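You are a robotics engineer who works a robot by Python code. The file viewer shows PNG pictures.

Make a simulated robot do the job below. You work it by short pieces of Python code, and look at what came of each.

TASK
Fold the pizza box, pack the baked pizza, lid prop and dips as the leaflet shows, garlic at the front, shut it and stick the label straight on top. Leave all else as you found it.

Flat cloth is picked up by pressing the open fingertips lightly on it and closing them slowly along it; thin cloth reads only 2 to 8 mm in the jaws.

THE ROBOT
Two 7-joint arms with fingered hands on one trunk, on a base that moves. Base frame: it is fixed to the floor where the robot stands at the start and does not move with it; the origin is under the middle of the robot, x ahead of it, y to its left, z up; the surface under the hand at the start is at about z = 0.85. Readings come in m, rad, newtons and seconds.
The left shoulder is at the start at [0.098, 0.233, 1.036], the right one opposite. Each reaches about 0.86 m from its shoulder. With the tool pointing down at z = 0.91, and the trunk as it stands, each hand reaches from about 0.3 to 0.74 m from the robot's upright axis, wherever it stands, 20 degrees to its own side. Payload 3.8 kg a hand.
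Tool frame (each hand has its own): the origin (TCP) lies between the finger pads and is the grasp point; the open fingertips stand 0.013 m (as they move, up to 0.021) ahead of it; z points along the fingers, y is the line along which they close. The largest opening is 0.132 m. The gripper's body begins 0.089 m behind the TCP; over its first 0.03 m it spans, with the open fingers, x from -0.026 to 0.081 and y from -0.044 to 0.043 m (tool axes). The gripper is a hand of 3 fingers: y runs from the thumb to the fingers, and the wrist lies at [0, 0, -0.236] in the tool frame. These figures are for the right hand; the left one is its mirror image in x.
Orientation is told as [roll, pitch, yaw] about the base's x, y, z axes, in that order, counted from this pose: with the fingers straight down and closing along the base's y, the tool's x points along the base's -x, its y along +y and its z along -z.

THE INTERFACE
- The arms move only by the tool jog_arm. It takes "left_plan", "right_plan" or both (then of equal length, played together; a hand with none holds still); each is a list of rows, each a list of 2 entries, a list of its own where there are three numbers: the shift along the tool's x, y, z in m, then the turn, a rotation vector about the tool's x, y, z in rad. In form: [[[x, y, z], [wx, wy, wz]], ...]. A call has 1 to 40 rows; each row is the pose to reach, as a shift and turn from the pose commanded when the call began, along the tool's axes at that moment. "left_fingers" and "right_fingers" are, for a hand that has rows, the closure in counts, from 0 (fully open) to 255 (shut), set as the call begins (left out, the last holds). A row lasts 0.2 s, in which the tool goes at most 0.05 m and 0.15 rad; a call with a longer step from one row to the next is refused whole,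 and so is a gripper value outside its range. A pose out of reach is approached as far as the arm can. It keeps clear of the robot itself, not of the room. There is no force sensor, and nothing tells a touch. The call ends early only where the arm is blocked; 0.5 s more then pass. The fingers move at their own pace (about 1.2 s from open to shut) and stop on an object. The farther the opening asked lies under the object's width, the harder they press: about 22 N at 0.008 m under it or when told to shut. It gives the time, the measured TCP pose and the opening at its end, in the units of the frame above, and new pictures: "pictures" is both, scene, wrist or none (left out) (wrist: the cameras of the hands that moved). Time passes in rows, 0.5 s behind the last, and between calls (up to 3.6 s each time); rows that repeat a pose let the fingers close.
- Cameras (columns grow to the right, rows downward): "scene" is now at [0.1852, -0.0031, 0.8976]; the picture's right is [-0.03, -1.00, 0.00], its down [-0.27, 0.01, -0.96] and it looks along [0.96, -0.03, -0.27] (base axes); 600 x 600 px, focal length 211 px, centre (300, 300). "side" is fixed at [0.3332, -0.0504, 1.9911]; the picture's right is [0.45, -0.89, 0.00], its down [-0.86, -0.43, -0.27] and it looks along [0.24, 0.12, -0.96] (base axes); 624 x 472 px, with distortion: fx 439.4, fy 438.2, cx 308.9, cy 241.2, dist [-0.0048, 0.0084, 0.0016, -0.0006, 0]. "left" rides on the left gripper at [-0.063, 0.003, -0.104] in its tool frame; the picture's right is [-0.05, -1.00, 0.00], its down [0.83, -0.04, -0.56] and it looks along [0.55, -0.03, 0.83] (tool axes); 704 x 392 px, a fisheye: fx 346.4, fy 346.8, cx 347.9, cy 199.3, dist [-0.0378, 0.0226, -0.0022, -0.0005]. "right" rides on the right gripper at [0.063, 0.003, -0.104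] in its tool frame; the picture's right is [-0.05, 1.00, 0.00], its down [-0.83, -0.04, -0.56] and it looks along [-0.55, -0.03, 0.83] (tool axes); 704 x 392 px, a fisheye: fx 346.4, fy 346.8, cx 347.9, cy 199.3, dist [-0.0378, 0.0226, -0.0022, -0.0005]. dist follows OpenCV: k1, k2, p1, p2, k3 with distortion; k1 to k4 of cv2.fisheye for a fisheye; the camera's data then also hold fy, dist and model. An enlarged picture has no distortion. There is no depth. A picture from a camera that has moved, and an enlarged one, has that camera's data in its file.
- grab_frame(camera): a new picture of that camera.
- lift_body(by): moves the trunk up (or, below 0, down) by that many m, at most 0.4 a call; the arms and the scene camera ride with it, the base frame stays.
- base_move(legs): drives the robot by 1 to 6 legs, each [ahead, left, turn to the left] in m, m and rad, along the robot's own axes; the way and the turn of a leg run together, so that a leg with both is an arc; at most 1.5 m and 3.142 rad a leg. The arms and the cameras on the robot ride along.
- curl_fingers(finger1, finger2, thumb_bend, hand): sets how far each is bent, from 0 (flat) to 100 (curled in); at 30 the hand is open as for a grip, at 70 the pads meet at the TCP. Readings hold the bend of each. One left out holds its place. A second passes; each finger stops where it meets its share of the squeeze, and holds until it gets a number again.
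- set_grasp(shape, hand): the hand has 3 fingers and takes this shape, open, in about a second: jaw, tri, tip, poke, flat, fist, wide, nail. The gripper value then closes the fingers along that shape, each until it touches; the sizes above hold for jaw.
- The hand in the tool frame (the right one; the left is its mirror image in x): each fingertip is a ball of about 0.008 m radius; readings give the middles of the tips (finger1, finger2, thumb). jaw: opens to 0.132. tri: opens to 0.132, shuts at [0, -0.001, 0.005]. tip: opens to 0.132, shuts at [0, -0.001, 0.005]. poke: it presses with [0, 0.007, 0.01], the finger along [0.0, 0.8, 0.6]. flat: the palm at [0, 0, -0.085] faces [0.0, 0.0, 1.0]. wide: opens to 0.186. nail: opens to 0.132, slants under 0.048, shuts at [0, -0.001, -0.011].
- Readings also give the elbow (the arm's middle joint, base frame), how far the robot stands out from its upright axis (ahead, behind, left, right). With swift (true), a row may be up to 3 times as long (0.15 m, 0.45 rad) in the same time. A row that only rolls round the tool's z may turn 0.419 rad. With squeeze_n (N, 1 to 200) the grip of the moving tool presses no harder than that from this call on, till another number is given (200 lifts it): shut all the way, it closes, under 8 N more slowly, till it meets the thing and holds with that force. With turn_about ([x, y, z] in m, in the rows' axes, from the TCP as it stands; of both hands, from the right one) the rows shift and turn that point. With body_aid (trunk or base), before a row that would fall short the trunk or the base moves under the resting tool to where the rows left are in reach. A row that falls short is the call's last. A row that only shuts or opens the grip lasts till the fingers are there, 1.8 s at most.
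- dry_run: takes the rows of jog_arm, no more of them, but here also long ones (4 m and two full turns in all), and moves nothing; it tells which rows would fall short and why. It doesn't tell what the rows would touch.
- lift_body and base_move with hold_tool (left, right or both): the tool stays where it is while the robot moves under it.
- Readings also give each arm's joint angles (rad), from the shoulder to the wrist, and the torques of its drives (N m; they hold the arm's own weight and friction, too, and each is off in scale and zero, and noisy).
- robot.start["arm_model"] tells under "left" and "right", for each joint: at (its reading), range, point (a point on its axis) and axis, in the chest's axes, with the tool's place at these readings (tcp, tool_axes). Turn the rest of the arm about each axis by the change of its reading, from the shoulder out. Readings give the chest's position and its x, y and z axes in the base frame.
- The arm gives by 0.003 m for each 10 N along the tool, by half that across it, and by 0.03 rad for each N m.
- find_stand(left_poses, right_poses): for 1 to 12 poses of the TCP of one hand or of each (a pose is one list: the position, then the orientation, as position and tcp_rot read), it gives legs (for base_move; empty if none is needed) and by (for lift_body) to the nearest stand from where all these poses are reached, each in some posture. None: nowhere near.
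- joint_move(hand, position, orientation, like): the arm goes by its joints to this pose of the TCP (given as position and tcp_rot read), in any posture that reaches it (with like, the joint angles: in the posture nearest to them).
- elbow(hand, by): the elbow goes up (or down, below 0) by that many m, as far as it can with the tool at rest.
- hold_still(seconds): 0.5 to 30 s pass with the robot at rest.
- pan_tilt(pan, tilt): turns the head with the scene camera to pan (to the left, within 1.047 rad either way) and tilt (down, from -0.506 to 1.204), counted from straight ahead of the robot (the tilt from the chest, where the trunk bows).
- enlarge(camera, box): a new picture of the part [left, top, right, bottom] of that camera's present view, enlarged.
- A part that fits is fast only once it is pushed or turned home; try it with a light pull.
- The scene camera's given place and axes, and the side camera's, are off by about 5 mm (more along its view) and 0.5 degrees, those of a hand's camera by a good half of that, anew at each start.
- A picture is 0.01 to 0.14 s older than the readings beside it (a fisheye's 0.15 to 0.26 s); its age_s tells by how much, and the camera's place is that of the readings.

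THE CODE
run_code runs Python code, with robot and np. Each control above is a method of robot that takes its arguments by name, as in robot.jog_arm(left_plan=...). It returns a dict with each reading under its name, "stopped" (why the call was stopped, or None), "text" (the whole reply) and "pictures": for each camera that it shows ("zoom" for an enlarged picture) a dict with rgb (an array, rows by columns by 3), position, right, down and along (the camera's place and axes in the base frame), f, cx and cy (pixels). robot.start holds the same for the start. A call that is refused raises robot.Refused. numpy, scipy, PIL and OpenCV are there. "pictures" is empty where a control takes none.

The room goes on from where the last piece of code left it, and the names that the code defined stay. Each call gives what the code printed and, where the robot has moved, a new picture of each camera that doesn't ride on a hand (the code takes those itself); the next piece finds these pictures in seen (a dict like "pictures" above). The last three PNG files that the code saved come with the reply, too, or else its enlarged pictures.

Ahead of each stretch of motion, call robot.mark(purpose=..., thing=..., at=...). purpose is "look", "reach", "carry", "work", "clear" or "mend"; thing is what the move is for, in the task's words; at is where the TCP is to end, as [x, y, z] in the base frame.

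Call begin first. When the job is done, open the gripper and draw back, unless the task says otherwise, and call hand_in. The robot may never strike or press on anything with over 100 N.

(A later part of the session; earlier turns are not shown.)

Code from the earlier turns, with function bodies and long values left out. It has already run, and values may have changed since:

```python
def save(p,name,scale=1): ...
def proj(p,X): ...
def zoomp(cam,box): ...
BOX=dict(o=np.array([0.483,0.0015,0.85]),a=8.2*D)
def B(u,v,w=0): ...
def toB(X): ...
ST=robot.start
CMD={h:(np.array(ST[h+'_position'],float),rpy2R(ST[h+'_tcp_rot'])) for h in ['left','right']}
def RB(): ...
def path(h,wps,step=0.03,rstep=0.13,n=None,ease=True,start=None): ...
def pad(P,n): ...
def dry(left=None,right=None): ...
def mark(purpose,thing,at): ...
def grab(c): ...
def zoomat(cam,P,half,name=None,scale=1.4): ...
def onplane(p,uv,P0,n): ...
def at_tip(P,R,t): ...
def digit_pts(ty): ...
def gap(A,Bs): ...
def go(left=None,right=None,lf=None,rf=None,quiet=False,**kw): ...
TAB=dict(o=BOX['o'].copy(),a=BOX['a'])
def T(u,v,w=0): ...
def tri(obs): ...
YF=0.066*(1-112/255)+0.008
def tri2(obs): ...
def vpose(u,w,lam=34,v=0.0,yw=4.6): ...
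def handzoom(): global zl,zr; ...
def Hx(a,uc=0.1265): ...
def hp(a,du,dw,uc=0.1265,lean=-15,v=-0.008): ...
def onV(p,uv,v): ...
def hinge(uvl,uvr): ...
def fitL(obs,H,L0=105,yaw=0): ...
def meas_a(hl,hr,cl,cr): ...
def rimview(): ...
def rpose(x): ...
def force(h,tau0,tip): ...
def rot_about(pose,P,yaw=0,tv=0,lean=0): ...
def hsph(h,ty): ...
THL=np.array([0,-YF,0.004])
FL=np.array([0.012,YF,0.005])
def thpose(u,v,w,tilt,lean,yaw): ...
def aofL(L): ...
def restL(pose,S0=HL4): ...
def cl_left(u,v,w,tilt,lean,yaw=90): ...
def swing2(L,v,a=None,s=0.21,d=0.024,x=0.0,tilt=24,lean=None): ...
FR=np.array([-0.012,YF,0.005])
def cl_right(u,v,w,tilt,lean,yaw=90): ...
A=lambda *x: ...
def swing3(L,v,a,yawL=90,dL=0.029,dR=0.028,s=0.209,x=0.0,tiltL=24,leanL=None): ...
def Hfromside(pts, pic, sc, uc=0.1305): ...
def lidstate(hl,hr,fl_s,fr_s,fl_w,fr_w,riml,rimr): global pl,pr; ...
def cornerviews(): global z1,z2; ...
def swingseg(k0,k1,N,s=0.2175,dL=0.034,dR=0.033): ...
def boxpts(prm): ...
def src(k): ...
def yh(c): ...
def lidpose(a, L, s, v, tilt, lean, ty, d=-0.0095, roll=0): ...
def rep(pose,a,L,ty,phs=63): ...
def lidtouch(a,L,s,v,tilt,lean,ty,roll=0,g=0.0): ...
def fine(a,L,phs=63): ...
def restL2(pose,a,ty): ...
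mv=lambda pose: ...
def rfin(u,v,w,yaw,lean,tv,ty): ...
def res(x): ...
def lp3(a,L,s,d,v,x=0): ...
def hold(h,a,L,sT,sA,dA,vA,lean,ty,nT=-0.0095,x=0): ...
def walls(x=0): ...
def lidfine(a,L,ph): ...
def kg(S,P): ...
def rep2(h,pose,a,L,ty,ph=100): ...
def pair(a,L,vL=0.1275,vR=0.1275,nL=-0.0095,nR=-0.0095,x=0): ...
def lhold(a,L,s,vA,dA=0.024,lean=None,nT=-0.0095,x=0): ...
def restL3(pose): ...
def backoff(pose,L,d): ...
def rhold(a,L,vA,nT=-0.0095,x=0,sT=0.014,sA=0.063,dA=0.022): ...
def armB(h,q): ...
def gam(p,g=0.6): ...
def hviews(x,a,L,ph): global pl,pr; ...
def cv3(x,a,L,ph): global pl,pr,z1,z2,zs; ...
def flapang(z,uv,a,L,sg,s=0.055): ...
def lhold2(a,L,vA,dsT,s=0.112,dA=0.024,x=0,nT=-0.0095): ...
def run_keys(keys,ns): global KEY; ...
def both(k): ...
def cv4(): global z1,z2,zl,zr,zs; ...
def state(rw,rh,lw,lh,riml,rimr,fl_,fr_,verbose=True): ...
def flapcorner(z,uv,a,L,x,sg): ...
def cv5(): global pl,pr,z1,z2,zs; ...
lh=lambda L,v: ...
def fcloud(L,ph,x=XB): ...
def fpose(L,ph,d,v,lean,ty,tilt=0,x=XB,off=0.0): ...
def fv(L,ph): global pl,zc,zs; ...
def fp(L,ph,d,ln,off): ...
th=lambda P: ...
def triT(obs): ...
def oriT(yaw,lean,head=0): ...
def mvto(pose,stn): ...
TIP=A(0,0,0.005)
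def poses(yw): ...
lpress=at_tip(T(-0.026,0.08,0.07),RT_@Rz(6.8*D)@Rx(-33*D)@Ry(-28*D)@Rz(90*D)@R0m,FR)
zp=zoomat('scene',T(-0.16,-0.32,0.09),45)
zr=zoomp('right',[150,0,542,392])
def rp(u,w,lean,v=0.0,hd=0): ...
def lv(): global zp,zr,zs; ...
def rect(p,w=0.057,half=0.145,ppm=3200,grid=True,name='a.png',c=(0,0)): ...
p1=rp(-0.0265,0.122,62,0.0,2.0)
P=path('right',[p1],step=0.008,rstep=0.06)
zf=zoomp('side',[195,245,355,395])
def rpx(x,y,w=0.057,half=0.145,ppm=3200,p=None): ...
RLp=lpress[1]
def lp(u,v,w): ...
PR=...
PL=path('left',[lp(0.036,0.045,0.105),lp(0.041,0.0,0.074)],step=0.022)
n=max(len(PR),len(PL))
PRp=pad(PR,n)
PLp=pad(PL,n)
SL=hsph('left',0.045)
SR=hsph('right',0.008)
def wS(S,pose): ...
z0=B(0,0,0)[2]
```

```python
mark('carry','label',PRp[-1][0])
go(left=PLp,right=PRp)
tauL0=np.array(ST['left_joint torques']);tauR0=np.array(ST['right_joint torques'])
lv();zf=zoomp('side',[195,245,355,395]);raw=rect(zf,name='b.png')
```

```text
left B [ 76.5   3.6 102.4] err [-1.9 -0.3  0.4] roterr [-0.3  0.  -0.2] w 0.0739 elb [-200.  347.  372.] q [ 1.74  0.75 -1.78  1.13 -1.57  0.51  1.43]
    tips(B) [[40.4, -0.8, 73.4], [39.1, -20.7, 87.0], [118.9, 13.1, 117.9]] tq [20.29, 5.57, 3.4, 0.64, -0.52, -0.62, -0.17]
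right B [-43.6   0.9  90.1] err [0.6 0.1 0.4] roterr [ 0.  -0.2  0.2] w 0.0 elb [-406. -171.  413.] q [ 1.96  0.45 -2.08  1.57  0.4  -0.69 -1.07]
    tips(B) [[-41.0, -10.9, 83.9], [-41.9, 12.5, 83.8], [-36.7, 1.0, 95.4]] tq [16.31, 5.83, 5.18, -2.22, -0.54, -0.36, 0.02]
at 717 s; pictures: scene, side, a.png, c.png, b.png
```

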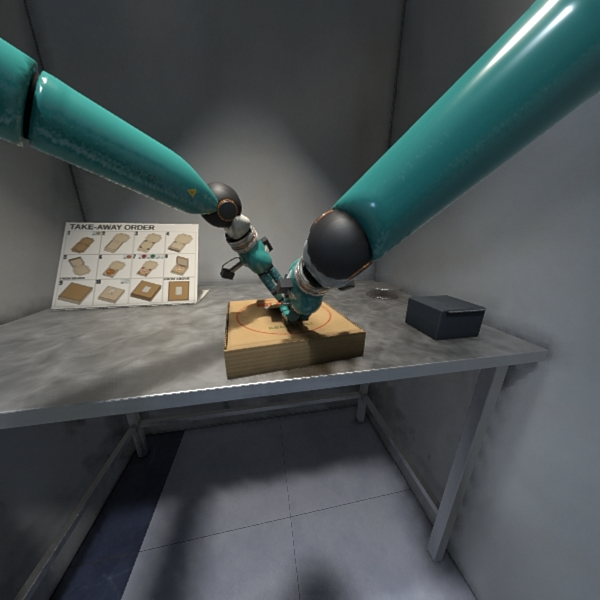

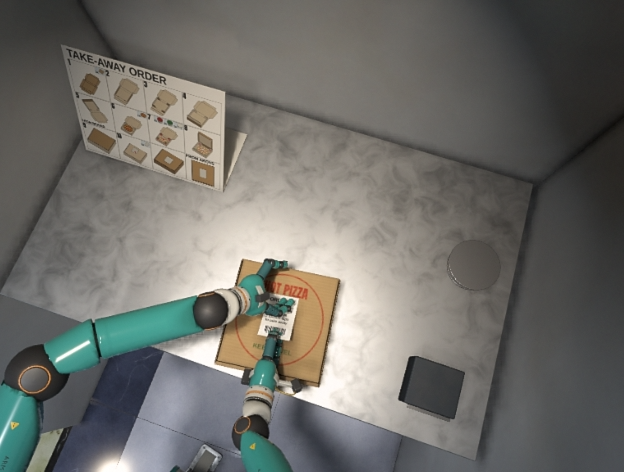

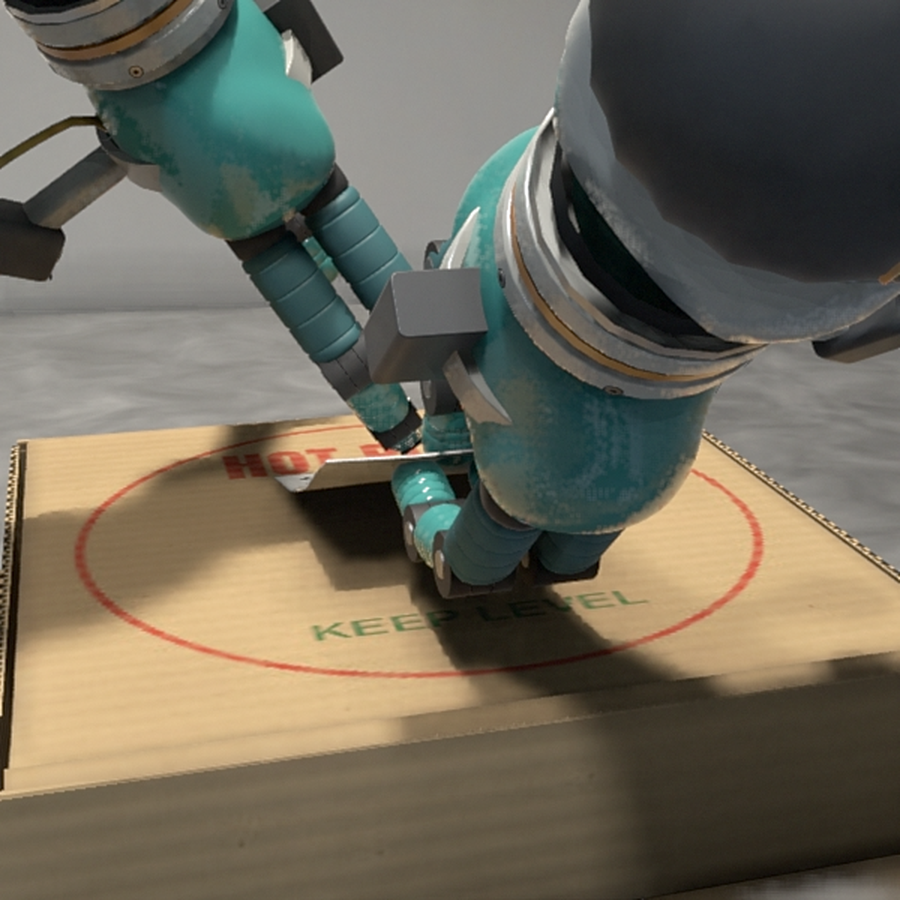

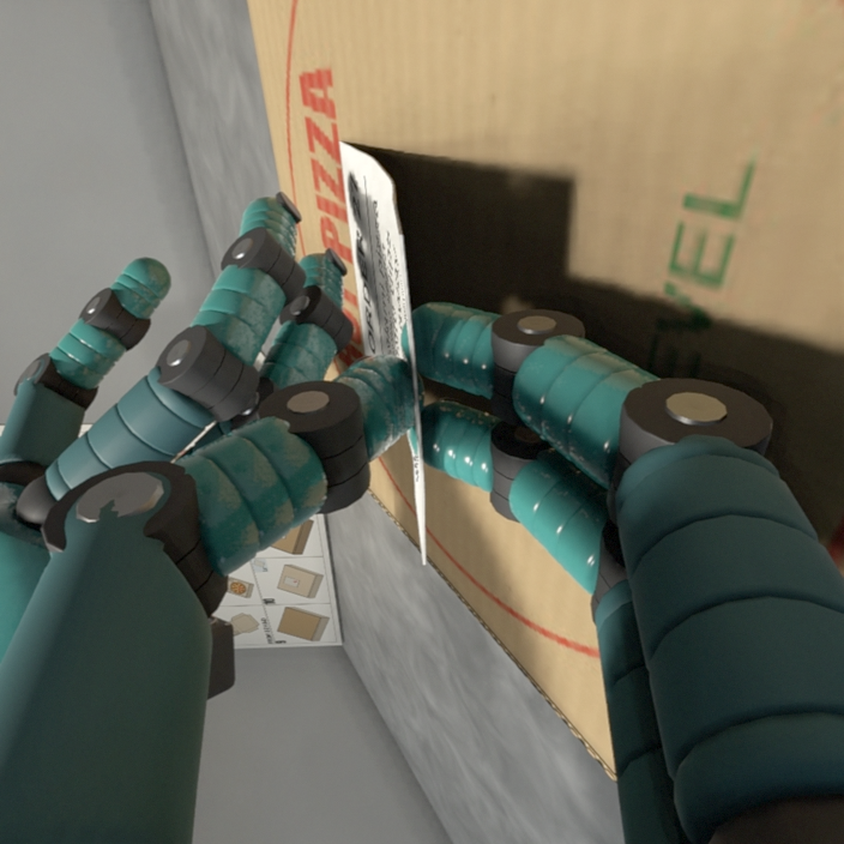

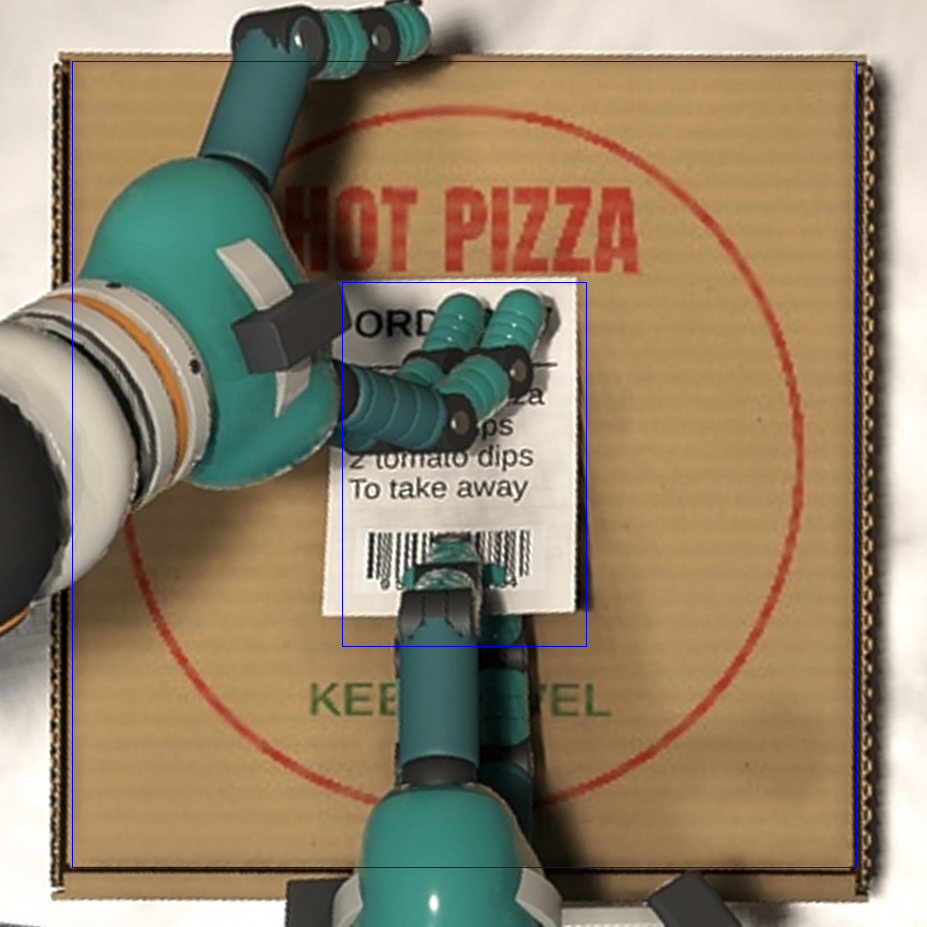

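```python
rh=rp(-0.0408,0.087,57,-0.0005,1.6)
PL=[lp(0.041,0,w) for w in (0.072,0.0695,0.067,0.065,0.063)]
PR=[rh]*5
mark('work','label',PL[-1][0])
go(left=PL,right=PR)
print(force('left',tauL0,FR),force('right',tauR0,TIP))
lv();zf=zoomp('side',[195,245,355,395]);raw=rect(zf,name='b.png')
```

```text
left B [76.6  4.2 92.6] err [-1.8  0.3  1.6] roterr [-0.3  0.1 -0.3] w 0.0732 elb [-201.  347.  366.] q [ 1.72  0.74 -1.78  1.12 -1.57  0.49  1.42]
    tips(B) [[39.7, 0.7, 65.1], [39.1, -20.1, 77.2], [119.0, 13.7, 108.1]] tq [17.0, 4.53, 2.33, 0.36, -0.49, -0.02, -0.28]
right B [-43.9  -1.   89. ] err [ 1.1 -0.4 -0.7] roterr [-0.1 -0.2  0.2] w 0.0 elb [-403. -167.  411.] q [ 1.96  0.44 -2.08  1.57  0.41 -0.7  -1.06]
    tips(B) [[-41.6, -12.6, 82.1], [-42.1, 10.5, 82.7], [-37.0, -1.0, 94.3]] tq [16.48, 5.24, 5.39, -1.58, -0.5, -0.37, -0.02]
(array([ 1.5, -0.7, -4.8]), array([ 0.5,  0.4, -0.6,  0.4, -0.2, -0.2,  0. ])) (array([-2.4,  0.2,  1.1]), array([-0. ,  0.4, -0. , -0. , -0. ,  0.1,  0. ]))
at 719 s; pictures: scene, side, a.png, c.png, b.png
```

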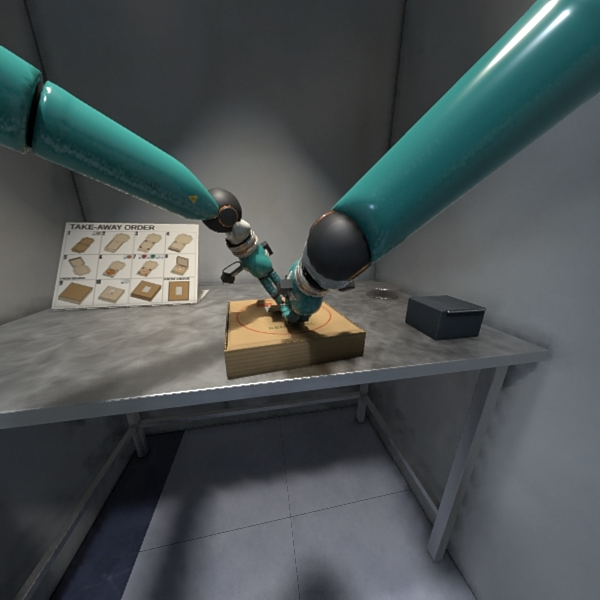

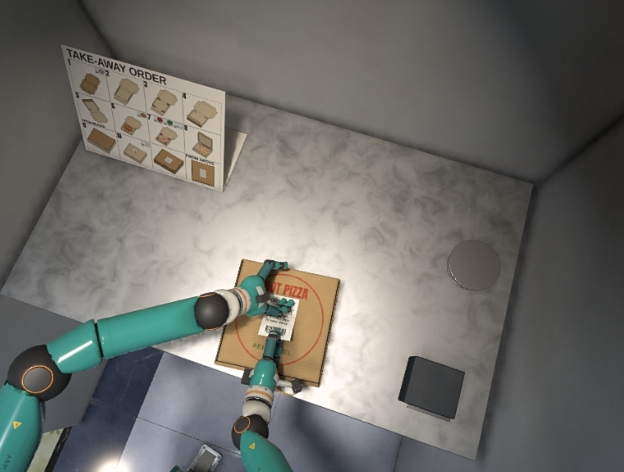

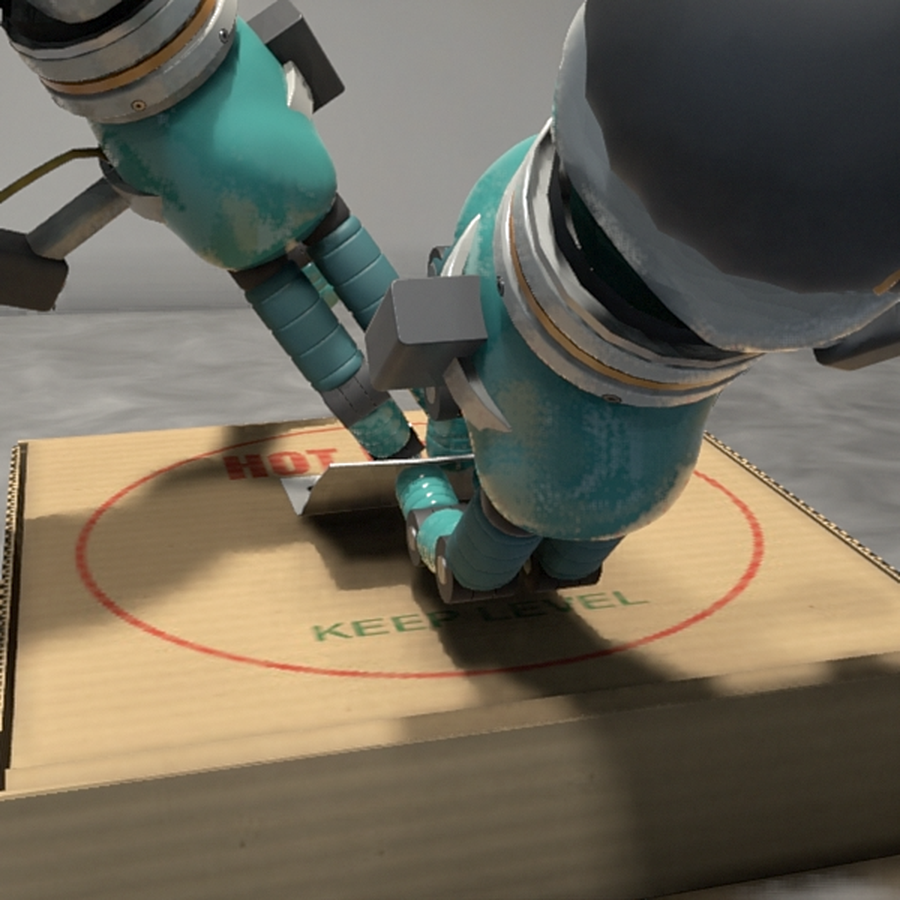

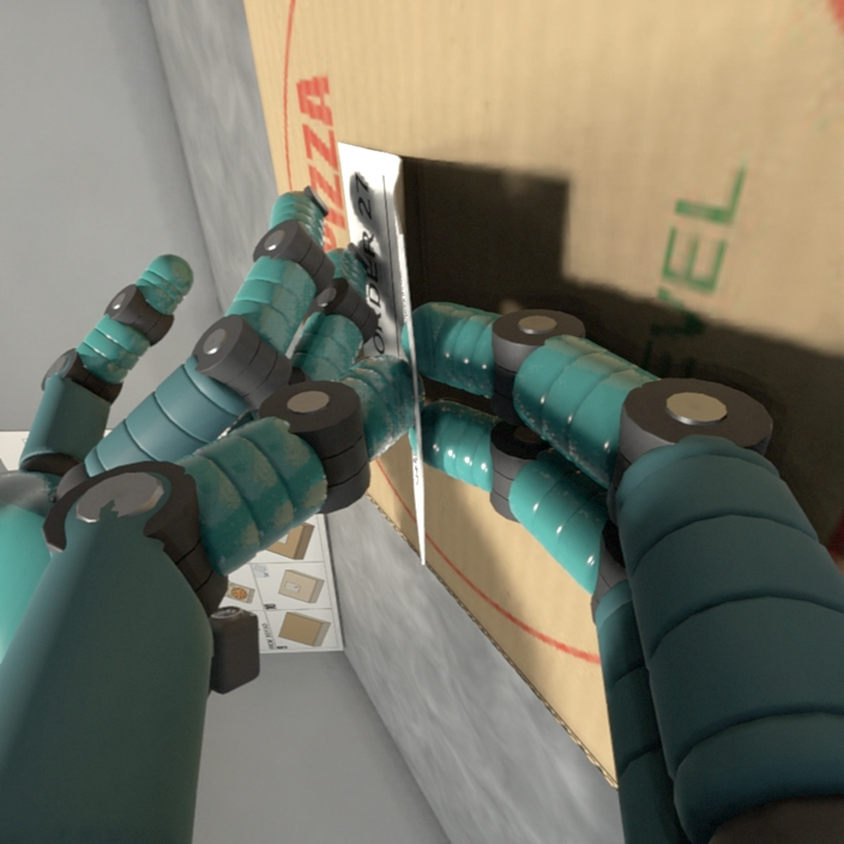

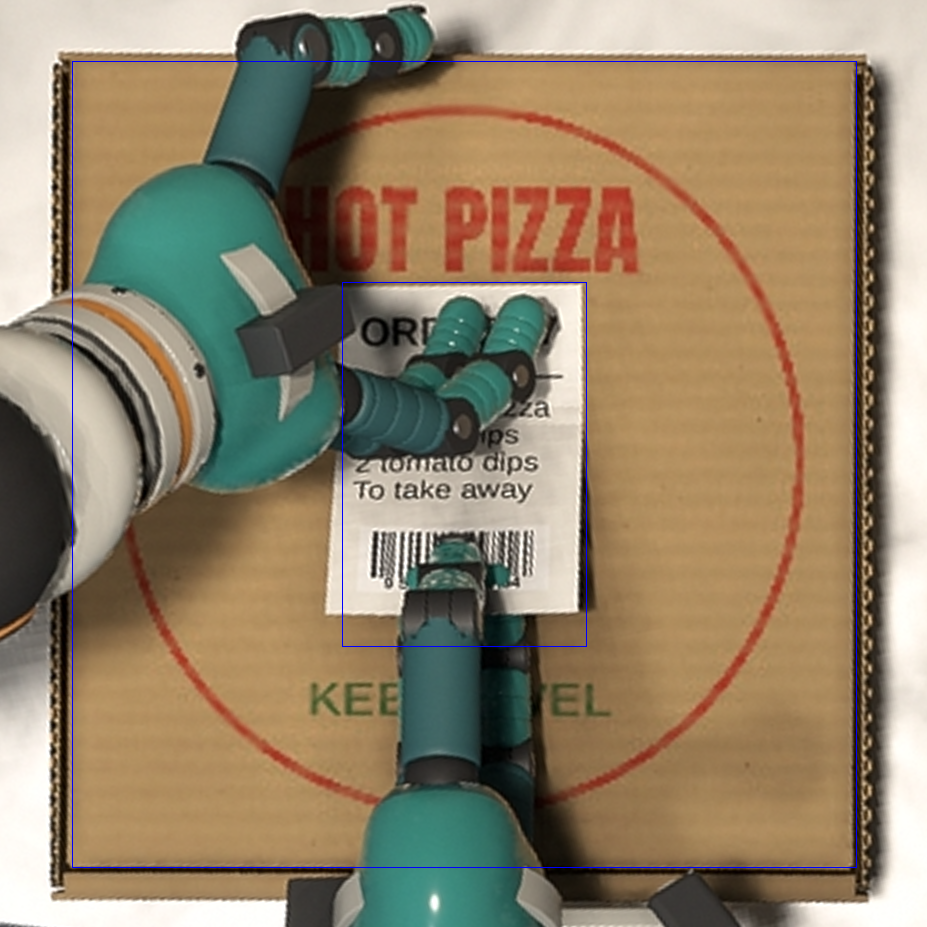

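```python
hl=CMD['left']
PR=[rp(u,w,57,-0.0005,1.6) for u,w in [(-0.0400,0.0885),(-0.0392,0.090),(-0.042,0.0905),(-0.048,0.0905),(-0.056,0.0905),(-0.066,0.091),(-0.077,0.094),(-0.088,0.100),(-0.096,0.106)]]
mark('clear','label',PR[-1][0])
go(left=[hl]*len(PR),right=PR,rf=226)
print(force('left',tauL0,FR))
lv();zf=zoomp('side',[195,245,355,395]);raw=rect(zf,name='b.png')
```

```text
left B [76.4  4.4 92.6] err [-2.   0.4  1.6] roterr [-0.3  0.2 -0.4] w 0.0737 elb [-201.  348.  369.] q [ 1.72  0.74 -1.78  1.12 -1.57  0.5   1.42]
    tips(B) [[38.6, 0.4, 65.0], [38.9, -19.9, 77.3], [118.9, 13.8, 108.0]] tq [17.83, 5.17, 2.19, 0.12, -0.8, -0.05, -0.26]
right B [-101.    -0.6  109.3] err [-0.8  0.1  0.6] roterr [ 0.  -0.2  0.1] w 0.0161 elb [-421. -192.  438.] q [ 2.01  0.56 -2.06  1.84  0.37 -0.85 -1.02]
    tips(B) [[-104.6, -13.0, 92.7], [-105.3, 10.9, 94.7], [-89.2, -1.3, 121.5]] tq [15.11, 4.5, 5.19, -1.93, -0.52, -0.36, -0.01]
(array([ 2.2, -0.2, -4.1]), array([ 0.1,  0.5, -0.4,  0.2,  0. , -0.1, -0. ]))
at 721 s; pictures: scene, side, a.png, c.png, b.png
```

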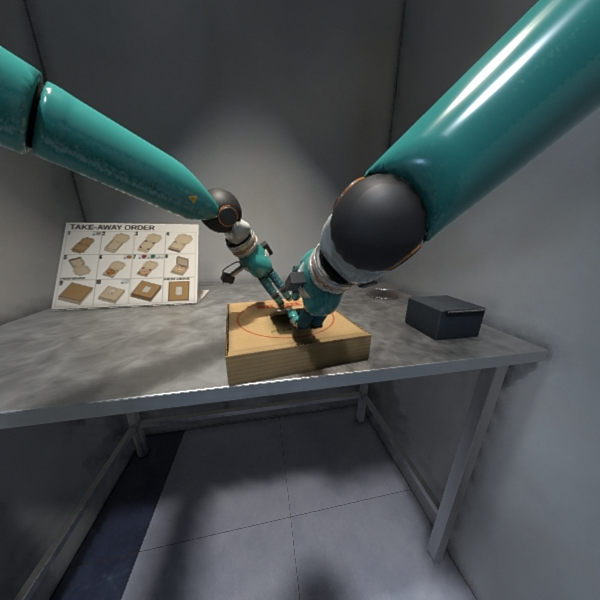

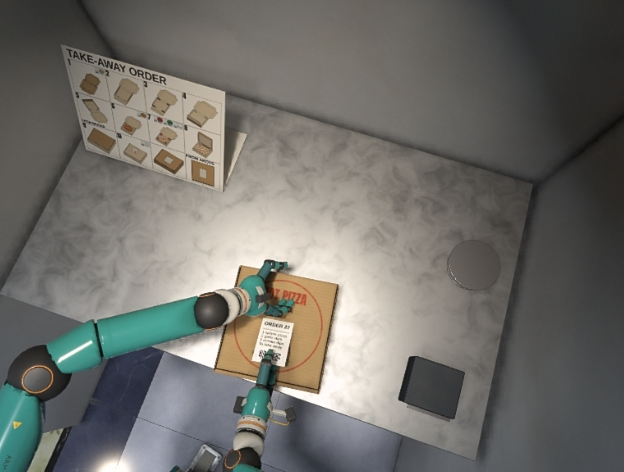

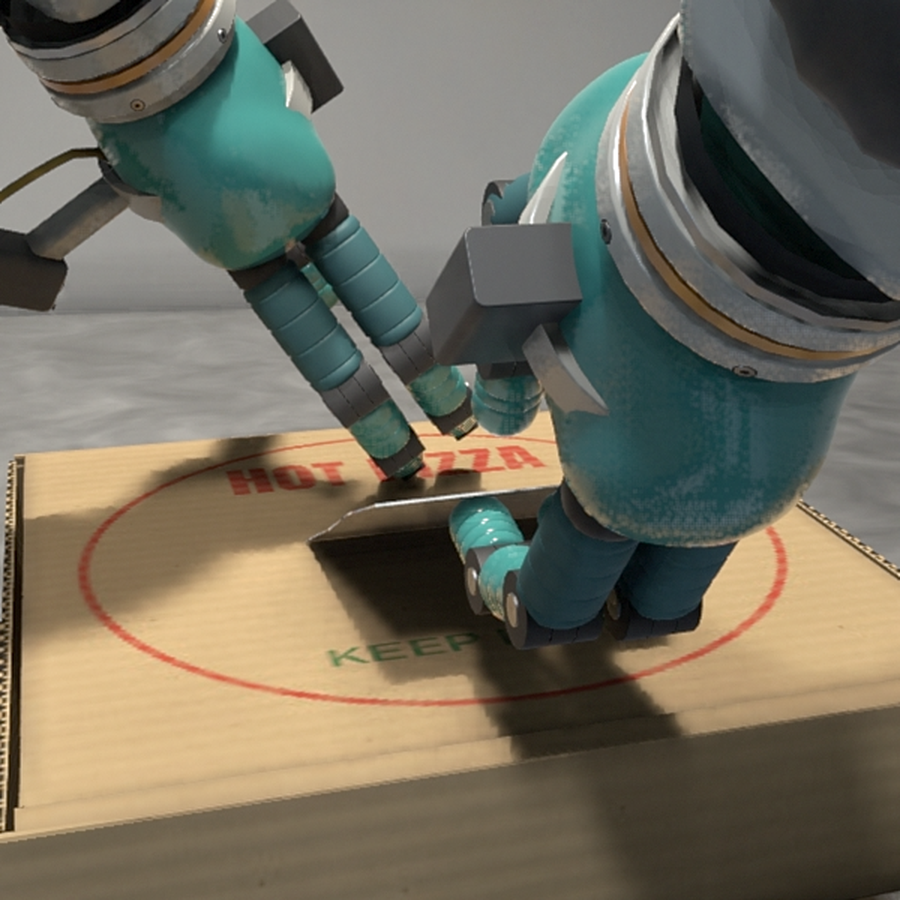

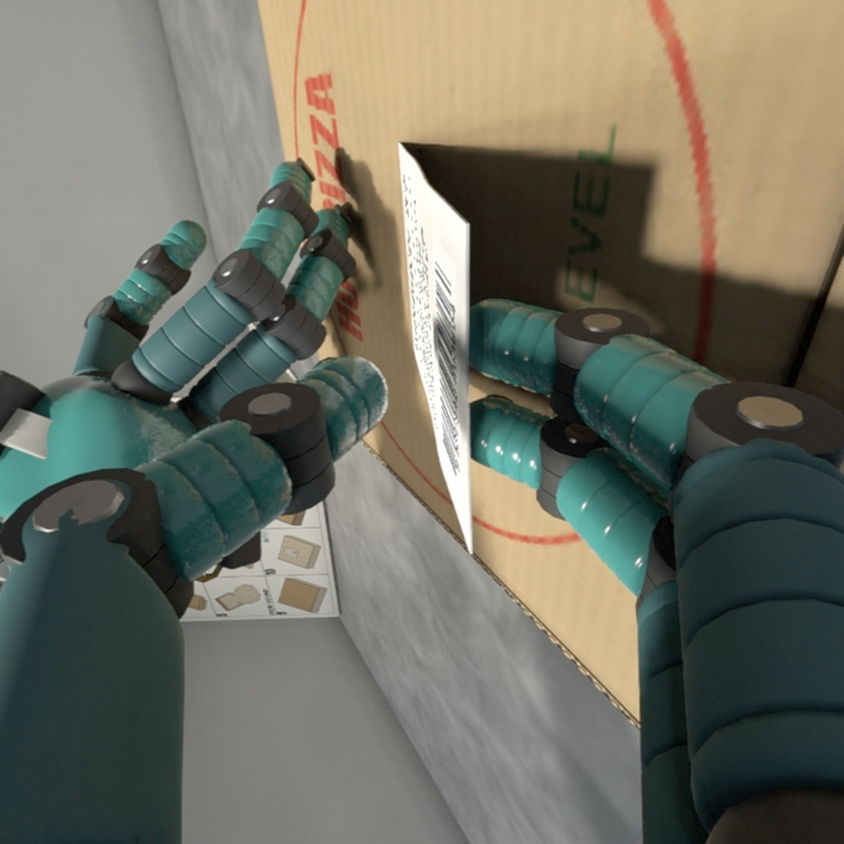

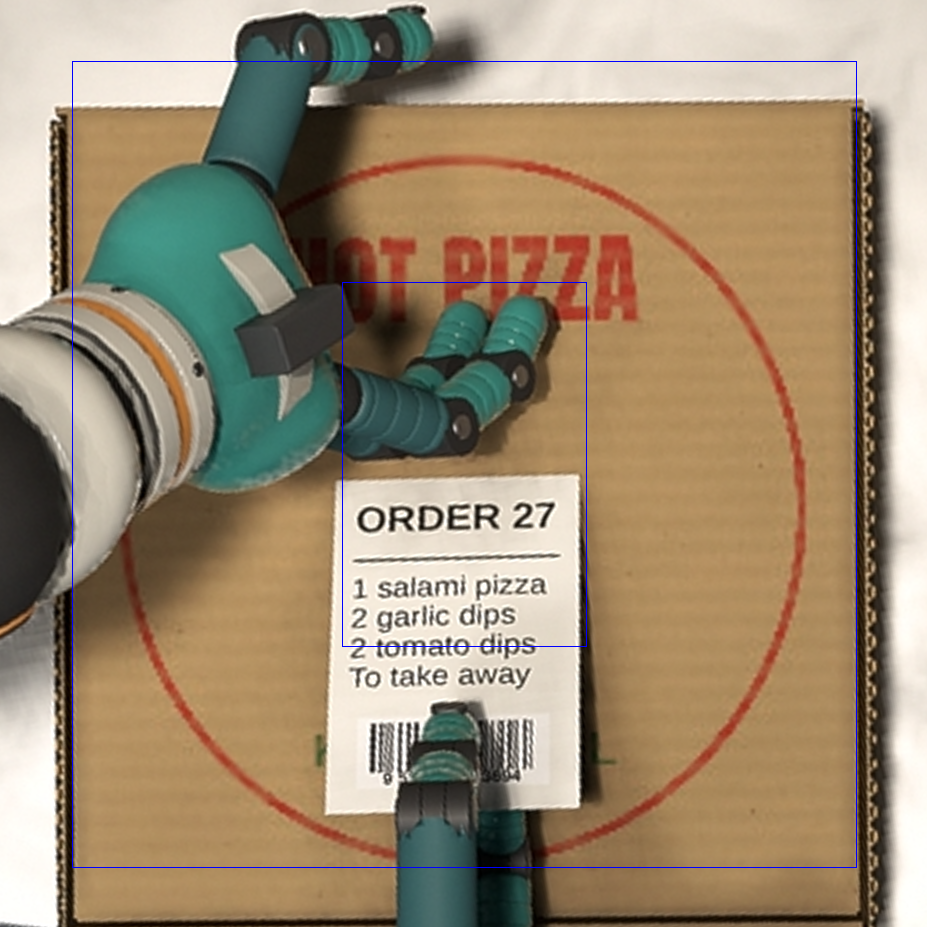

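```python
z1=zoomp('right',[320,110,460,250]);save(gam(z1,0.7),'a.png',1.3)
pl=grab('left');save(gam(pl,0.7),'b.png',1.5)
z2=zoomat('scene',B(-0.085,0,0.09),30);save(gam(z2,0.7),'c.png',1.5)
print(ST['text'] if 'text' in ST else list(ST.keys()))
```

```text
time: 721.3
left_position: [0.4723, 0.087, 0.9426]
left_tcp_rot: [-0.485, 0.581, 1.828]
left_gripper_width: 0.0737
left_shape: jaw
left_bend: [48.0, 48.0, 48.0]
left_fingertips: [[-0.0118, 0.0452, 0.0048], [0.0119, 0.0453, 0.0057], [0.0005, -0.046, 0.0038]]
left_joint angles: [1.719, 0.744, -1.775, 1.117, -1.569, 0.496, 1.419]
left_joint torques: [17.83, 5.17, 2.19, 0.12, -0.8, -0.05, -0.26]
left_elbow: [0.1163, 0.3481, 1.2187]
right_position: [0.3021, 0.0367, 0.9593]
right_tcp_rot: [-0.999, 0.0, 1.861]
right_gripper_width: 0.0161
right_shape: jaw
right_bend: [65.0, 66.0, 65.0]
right_fingertips: [[0.0123, 0.0161, 0.0057], [-0.0116, 0.0144, 0.0046], [0.0011, -0.0166, 0.0033]]
right_joint angles: [2.012, 0.555, -2.061, 1.845, 0.367, -0.852, -1.016]
right_joint torques: [15.11, 4.5, 5.19, -1.93, -0.52, -0.36, -0.01]
right_elbow: [0.0424, -0.2302, 1.2879]
left joints allow a turn about the tool's z of: [4.363, -1.571]
right joints allow a turn about the tool's z of: [5.585, -2.793]
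trunk travel left (down, up): [-0.475, 0.007]
robot x, y, heading: [-0.2611, 0.0645, -0.134]
stands out: [0.777, 0.28, 0.411, 0.32]
chest position: [-0.2762, 0.0664, 1.1786]
chest axes: [[0.9791, -0.1321, -0.1545], [0.1337, 0.991, 0.0001], [0.1531, -0.0208, 0.988]]
head pan, tilt: [0.101, 0.3]
at 721 s; pictures: a.png, b.png, c.png
```

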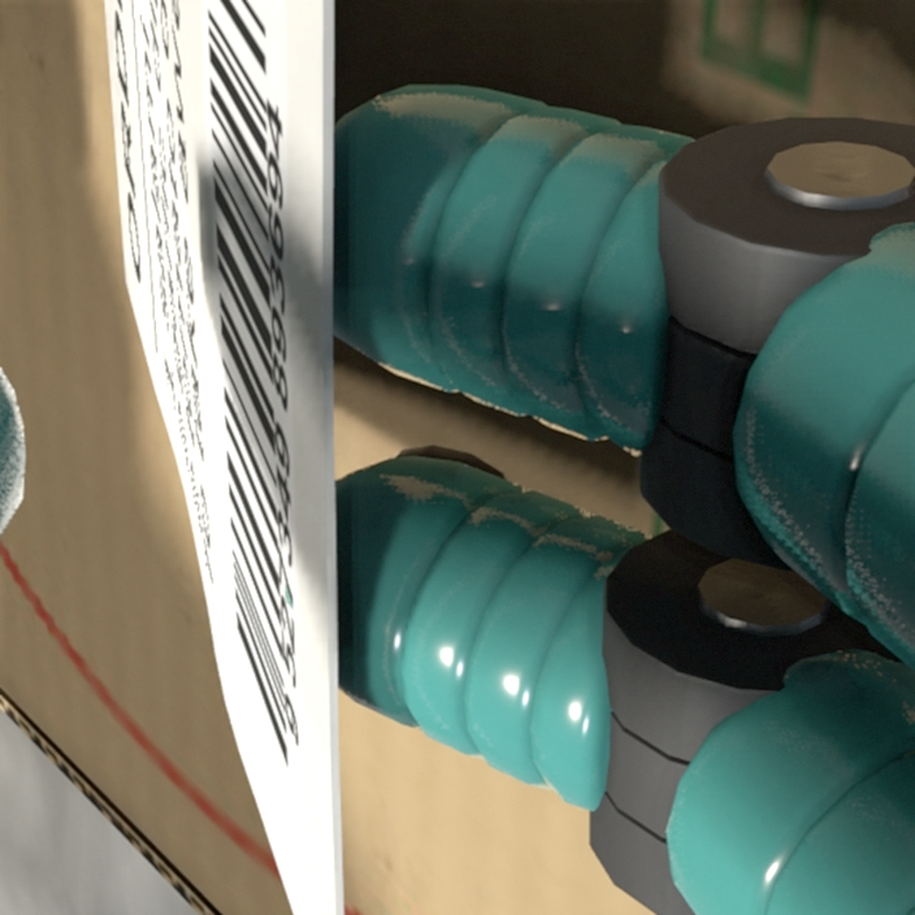

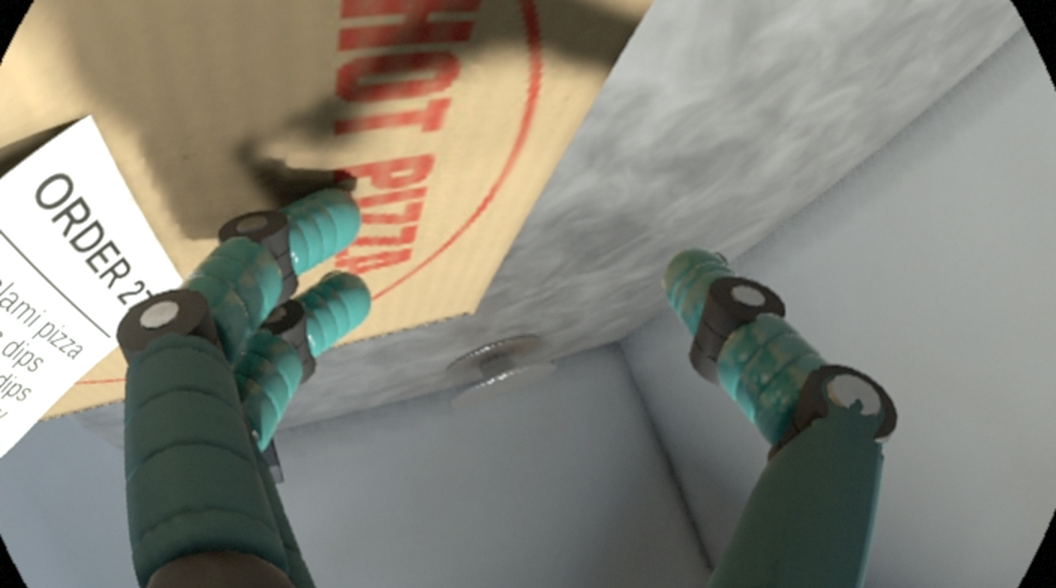

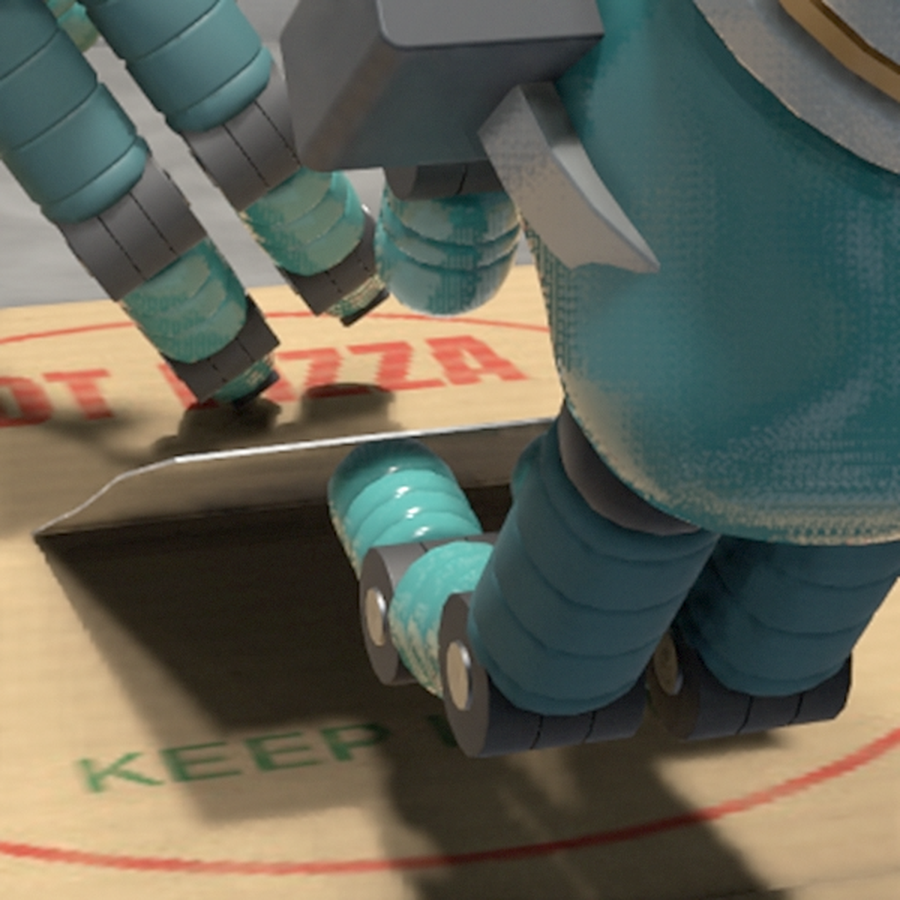

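```python
print(toB(z2['position']).round(3))
def onU(p,uv,u,s=1): return toB(onplane(p,np.array(uv)/s,B(u,0,0),RB()[:,0]))
def onV(p,uv,v,s=1): return toB(onplane(p,np.array(uv)/s,B(0,v,0),RB()[:,1]))
print(tri([(zf,rpx(337,480)),(z2,np.array([35,535])/1.5)]),tri([(zf,rpx(326,813)),(z2,np.array([178,460])/1.5)]))
for uv,u in [((35,535),-0.005),((118,478),-0.073),((178,460),-0.108)]: print(onU(z2,uv,u,1.5).round(4))
for ty,w in ((0.008,0.087),(0.0158,0.087),(0.0158,0.0905)):
    S=hsph('right',ty);print(ty,w,(wS(S,rp(-0.04,w,57))[:,2]-S[:,3]).min()-z0, [np.round(x,4) for x in digit_pts(ty)])
z3=zoomat('scene',B(-0.06,0.04,0.08),14);save(gam(z3,0.7),'a.png',1.5)
z4=zoomp('side',[50,30,260,200]);save(z4,'b.png',1.7)
z5=zoomat('scene',T(0.2,0.42,0.1),80);save(gam(z5,0.7),'c.png',1.7)
print(BOX,TAB)
```

```text
[-0.449  0.102  0.229]
(array([-0.0046,  0.0413,  0.0543]), array([0.0014, 0.0014])) (array([-0.1083,  0.0385,  0.1024]), array([0.0012, 0.0012]))
[-0.005   0.0428  0.0548]
[-0.073  0.041  0.088]
[-0.108   0.0396  0.1025]
0.008 0.087 0.06490002283643515 [array([ 0.027, -0.088]), array([ 0.0406, -0.0363]), array([ 0.0167, -0.0136]), array([0.008, 0.005])]
0.0158 0.087 0.06102108164895459 [array([ 0.027, -0.088]), array([ 0.0465, -0.0382]), array([ 0.0245, -0.0135]), array([0.0158, 0.005 ])]
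0.0158 0.0905 0.06452108164895465 [array([ 0.027, -0.088]), array([ 0.0465, -0.0382]), array([ 0.0245, -0.0135]), array([0.0158, 0.005 ])]
{'o': array([0.39957944, 0.06317907, 0.85      ]), 'a': 0.2596750308192425} {'o': array([0.483 , 0.0015, 0.85  ]), 'a': 0.143116998663535}
at 721 s; pictures: a.png, b.png, c.png
```

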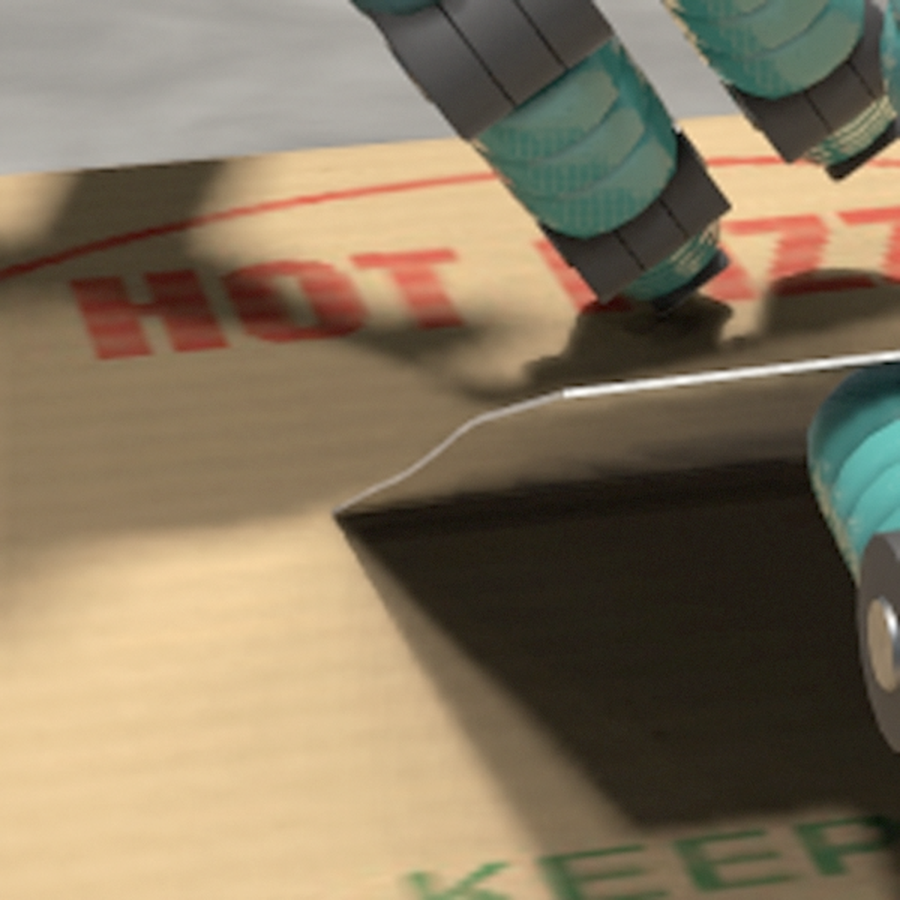

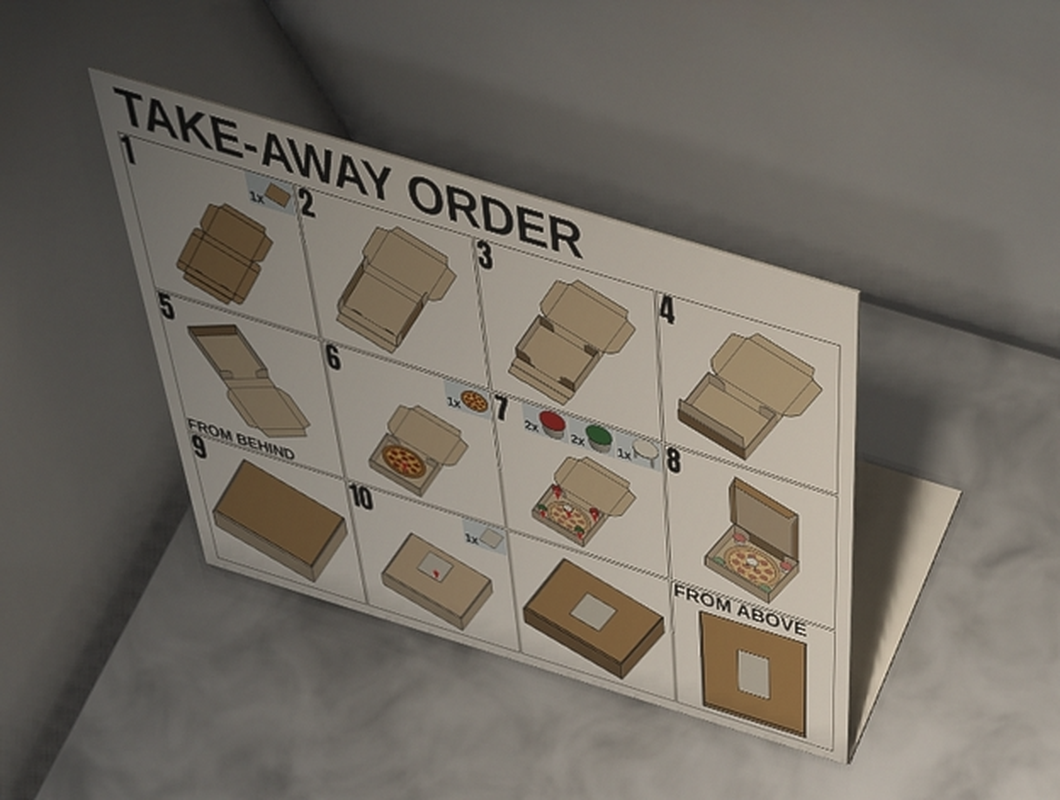

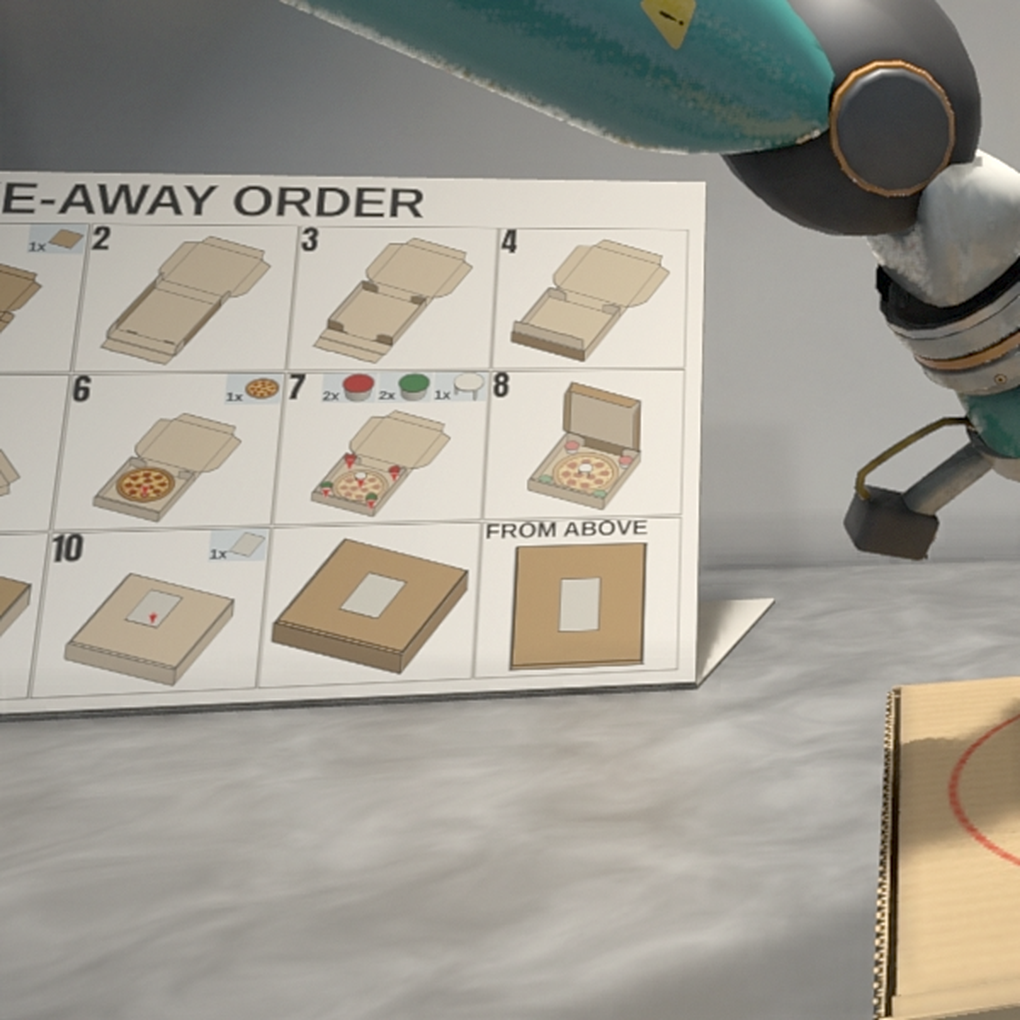

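```python
zl=zoomp('left',[170,100,290,220]);save(gam(zl,0.7),'a.png',1.4)
zr2=zoomp('right',[370,115,470,235]);save(gam(zr2,0.7),'b.png',1.4)
zr3=zoomp('right',[250,140,350,230]);save(gam(zr3,0.7),'c.png',1.4)
print([np.round(x,4) for x in digit_pts(0.045)])
```

```text
[array([ 0.027, -0.088]), array([ 0.0604, -0.0462]), array([ 0.0521, -0.0142]), array([0.045, 0.005])]
at 721 s; pictures: a.png, b.png, c.png
```

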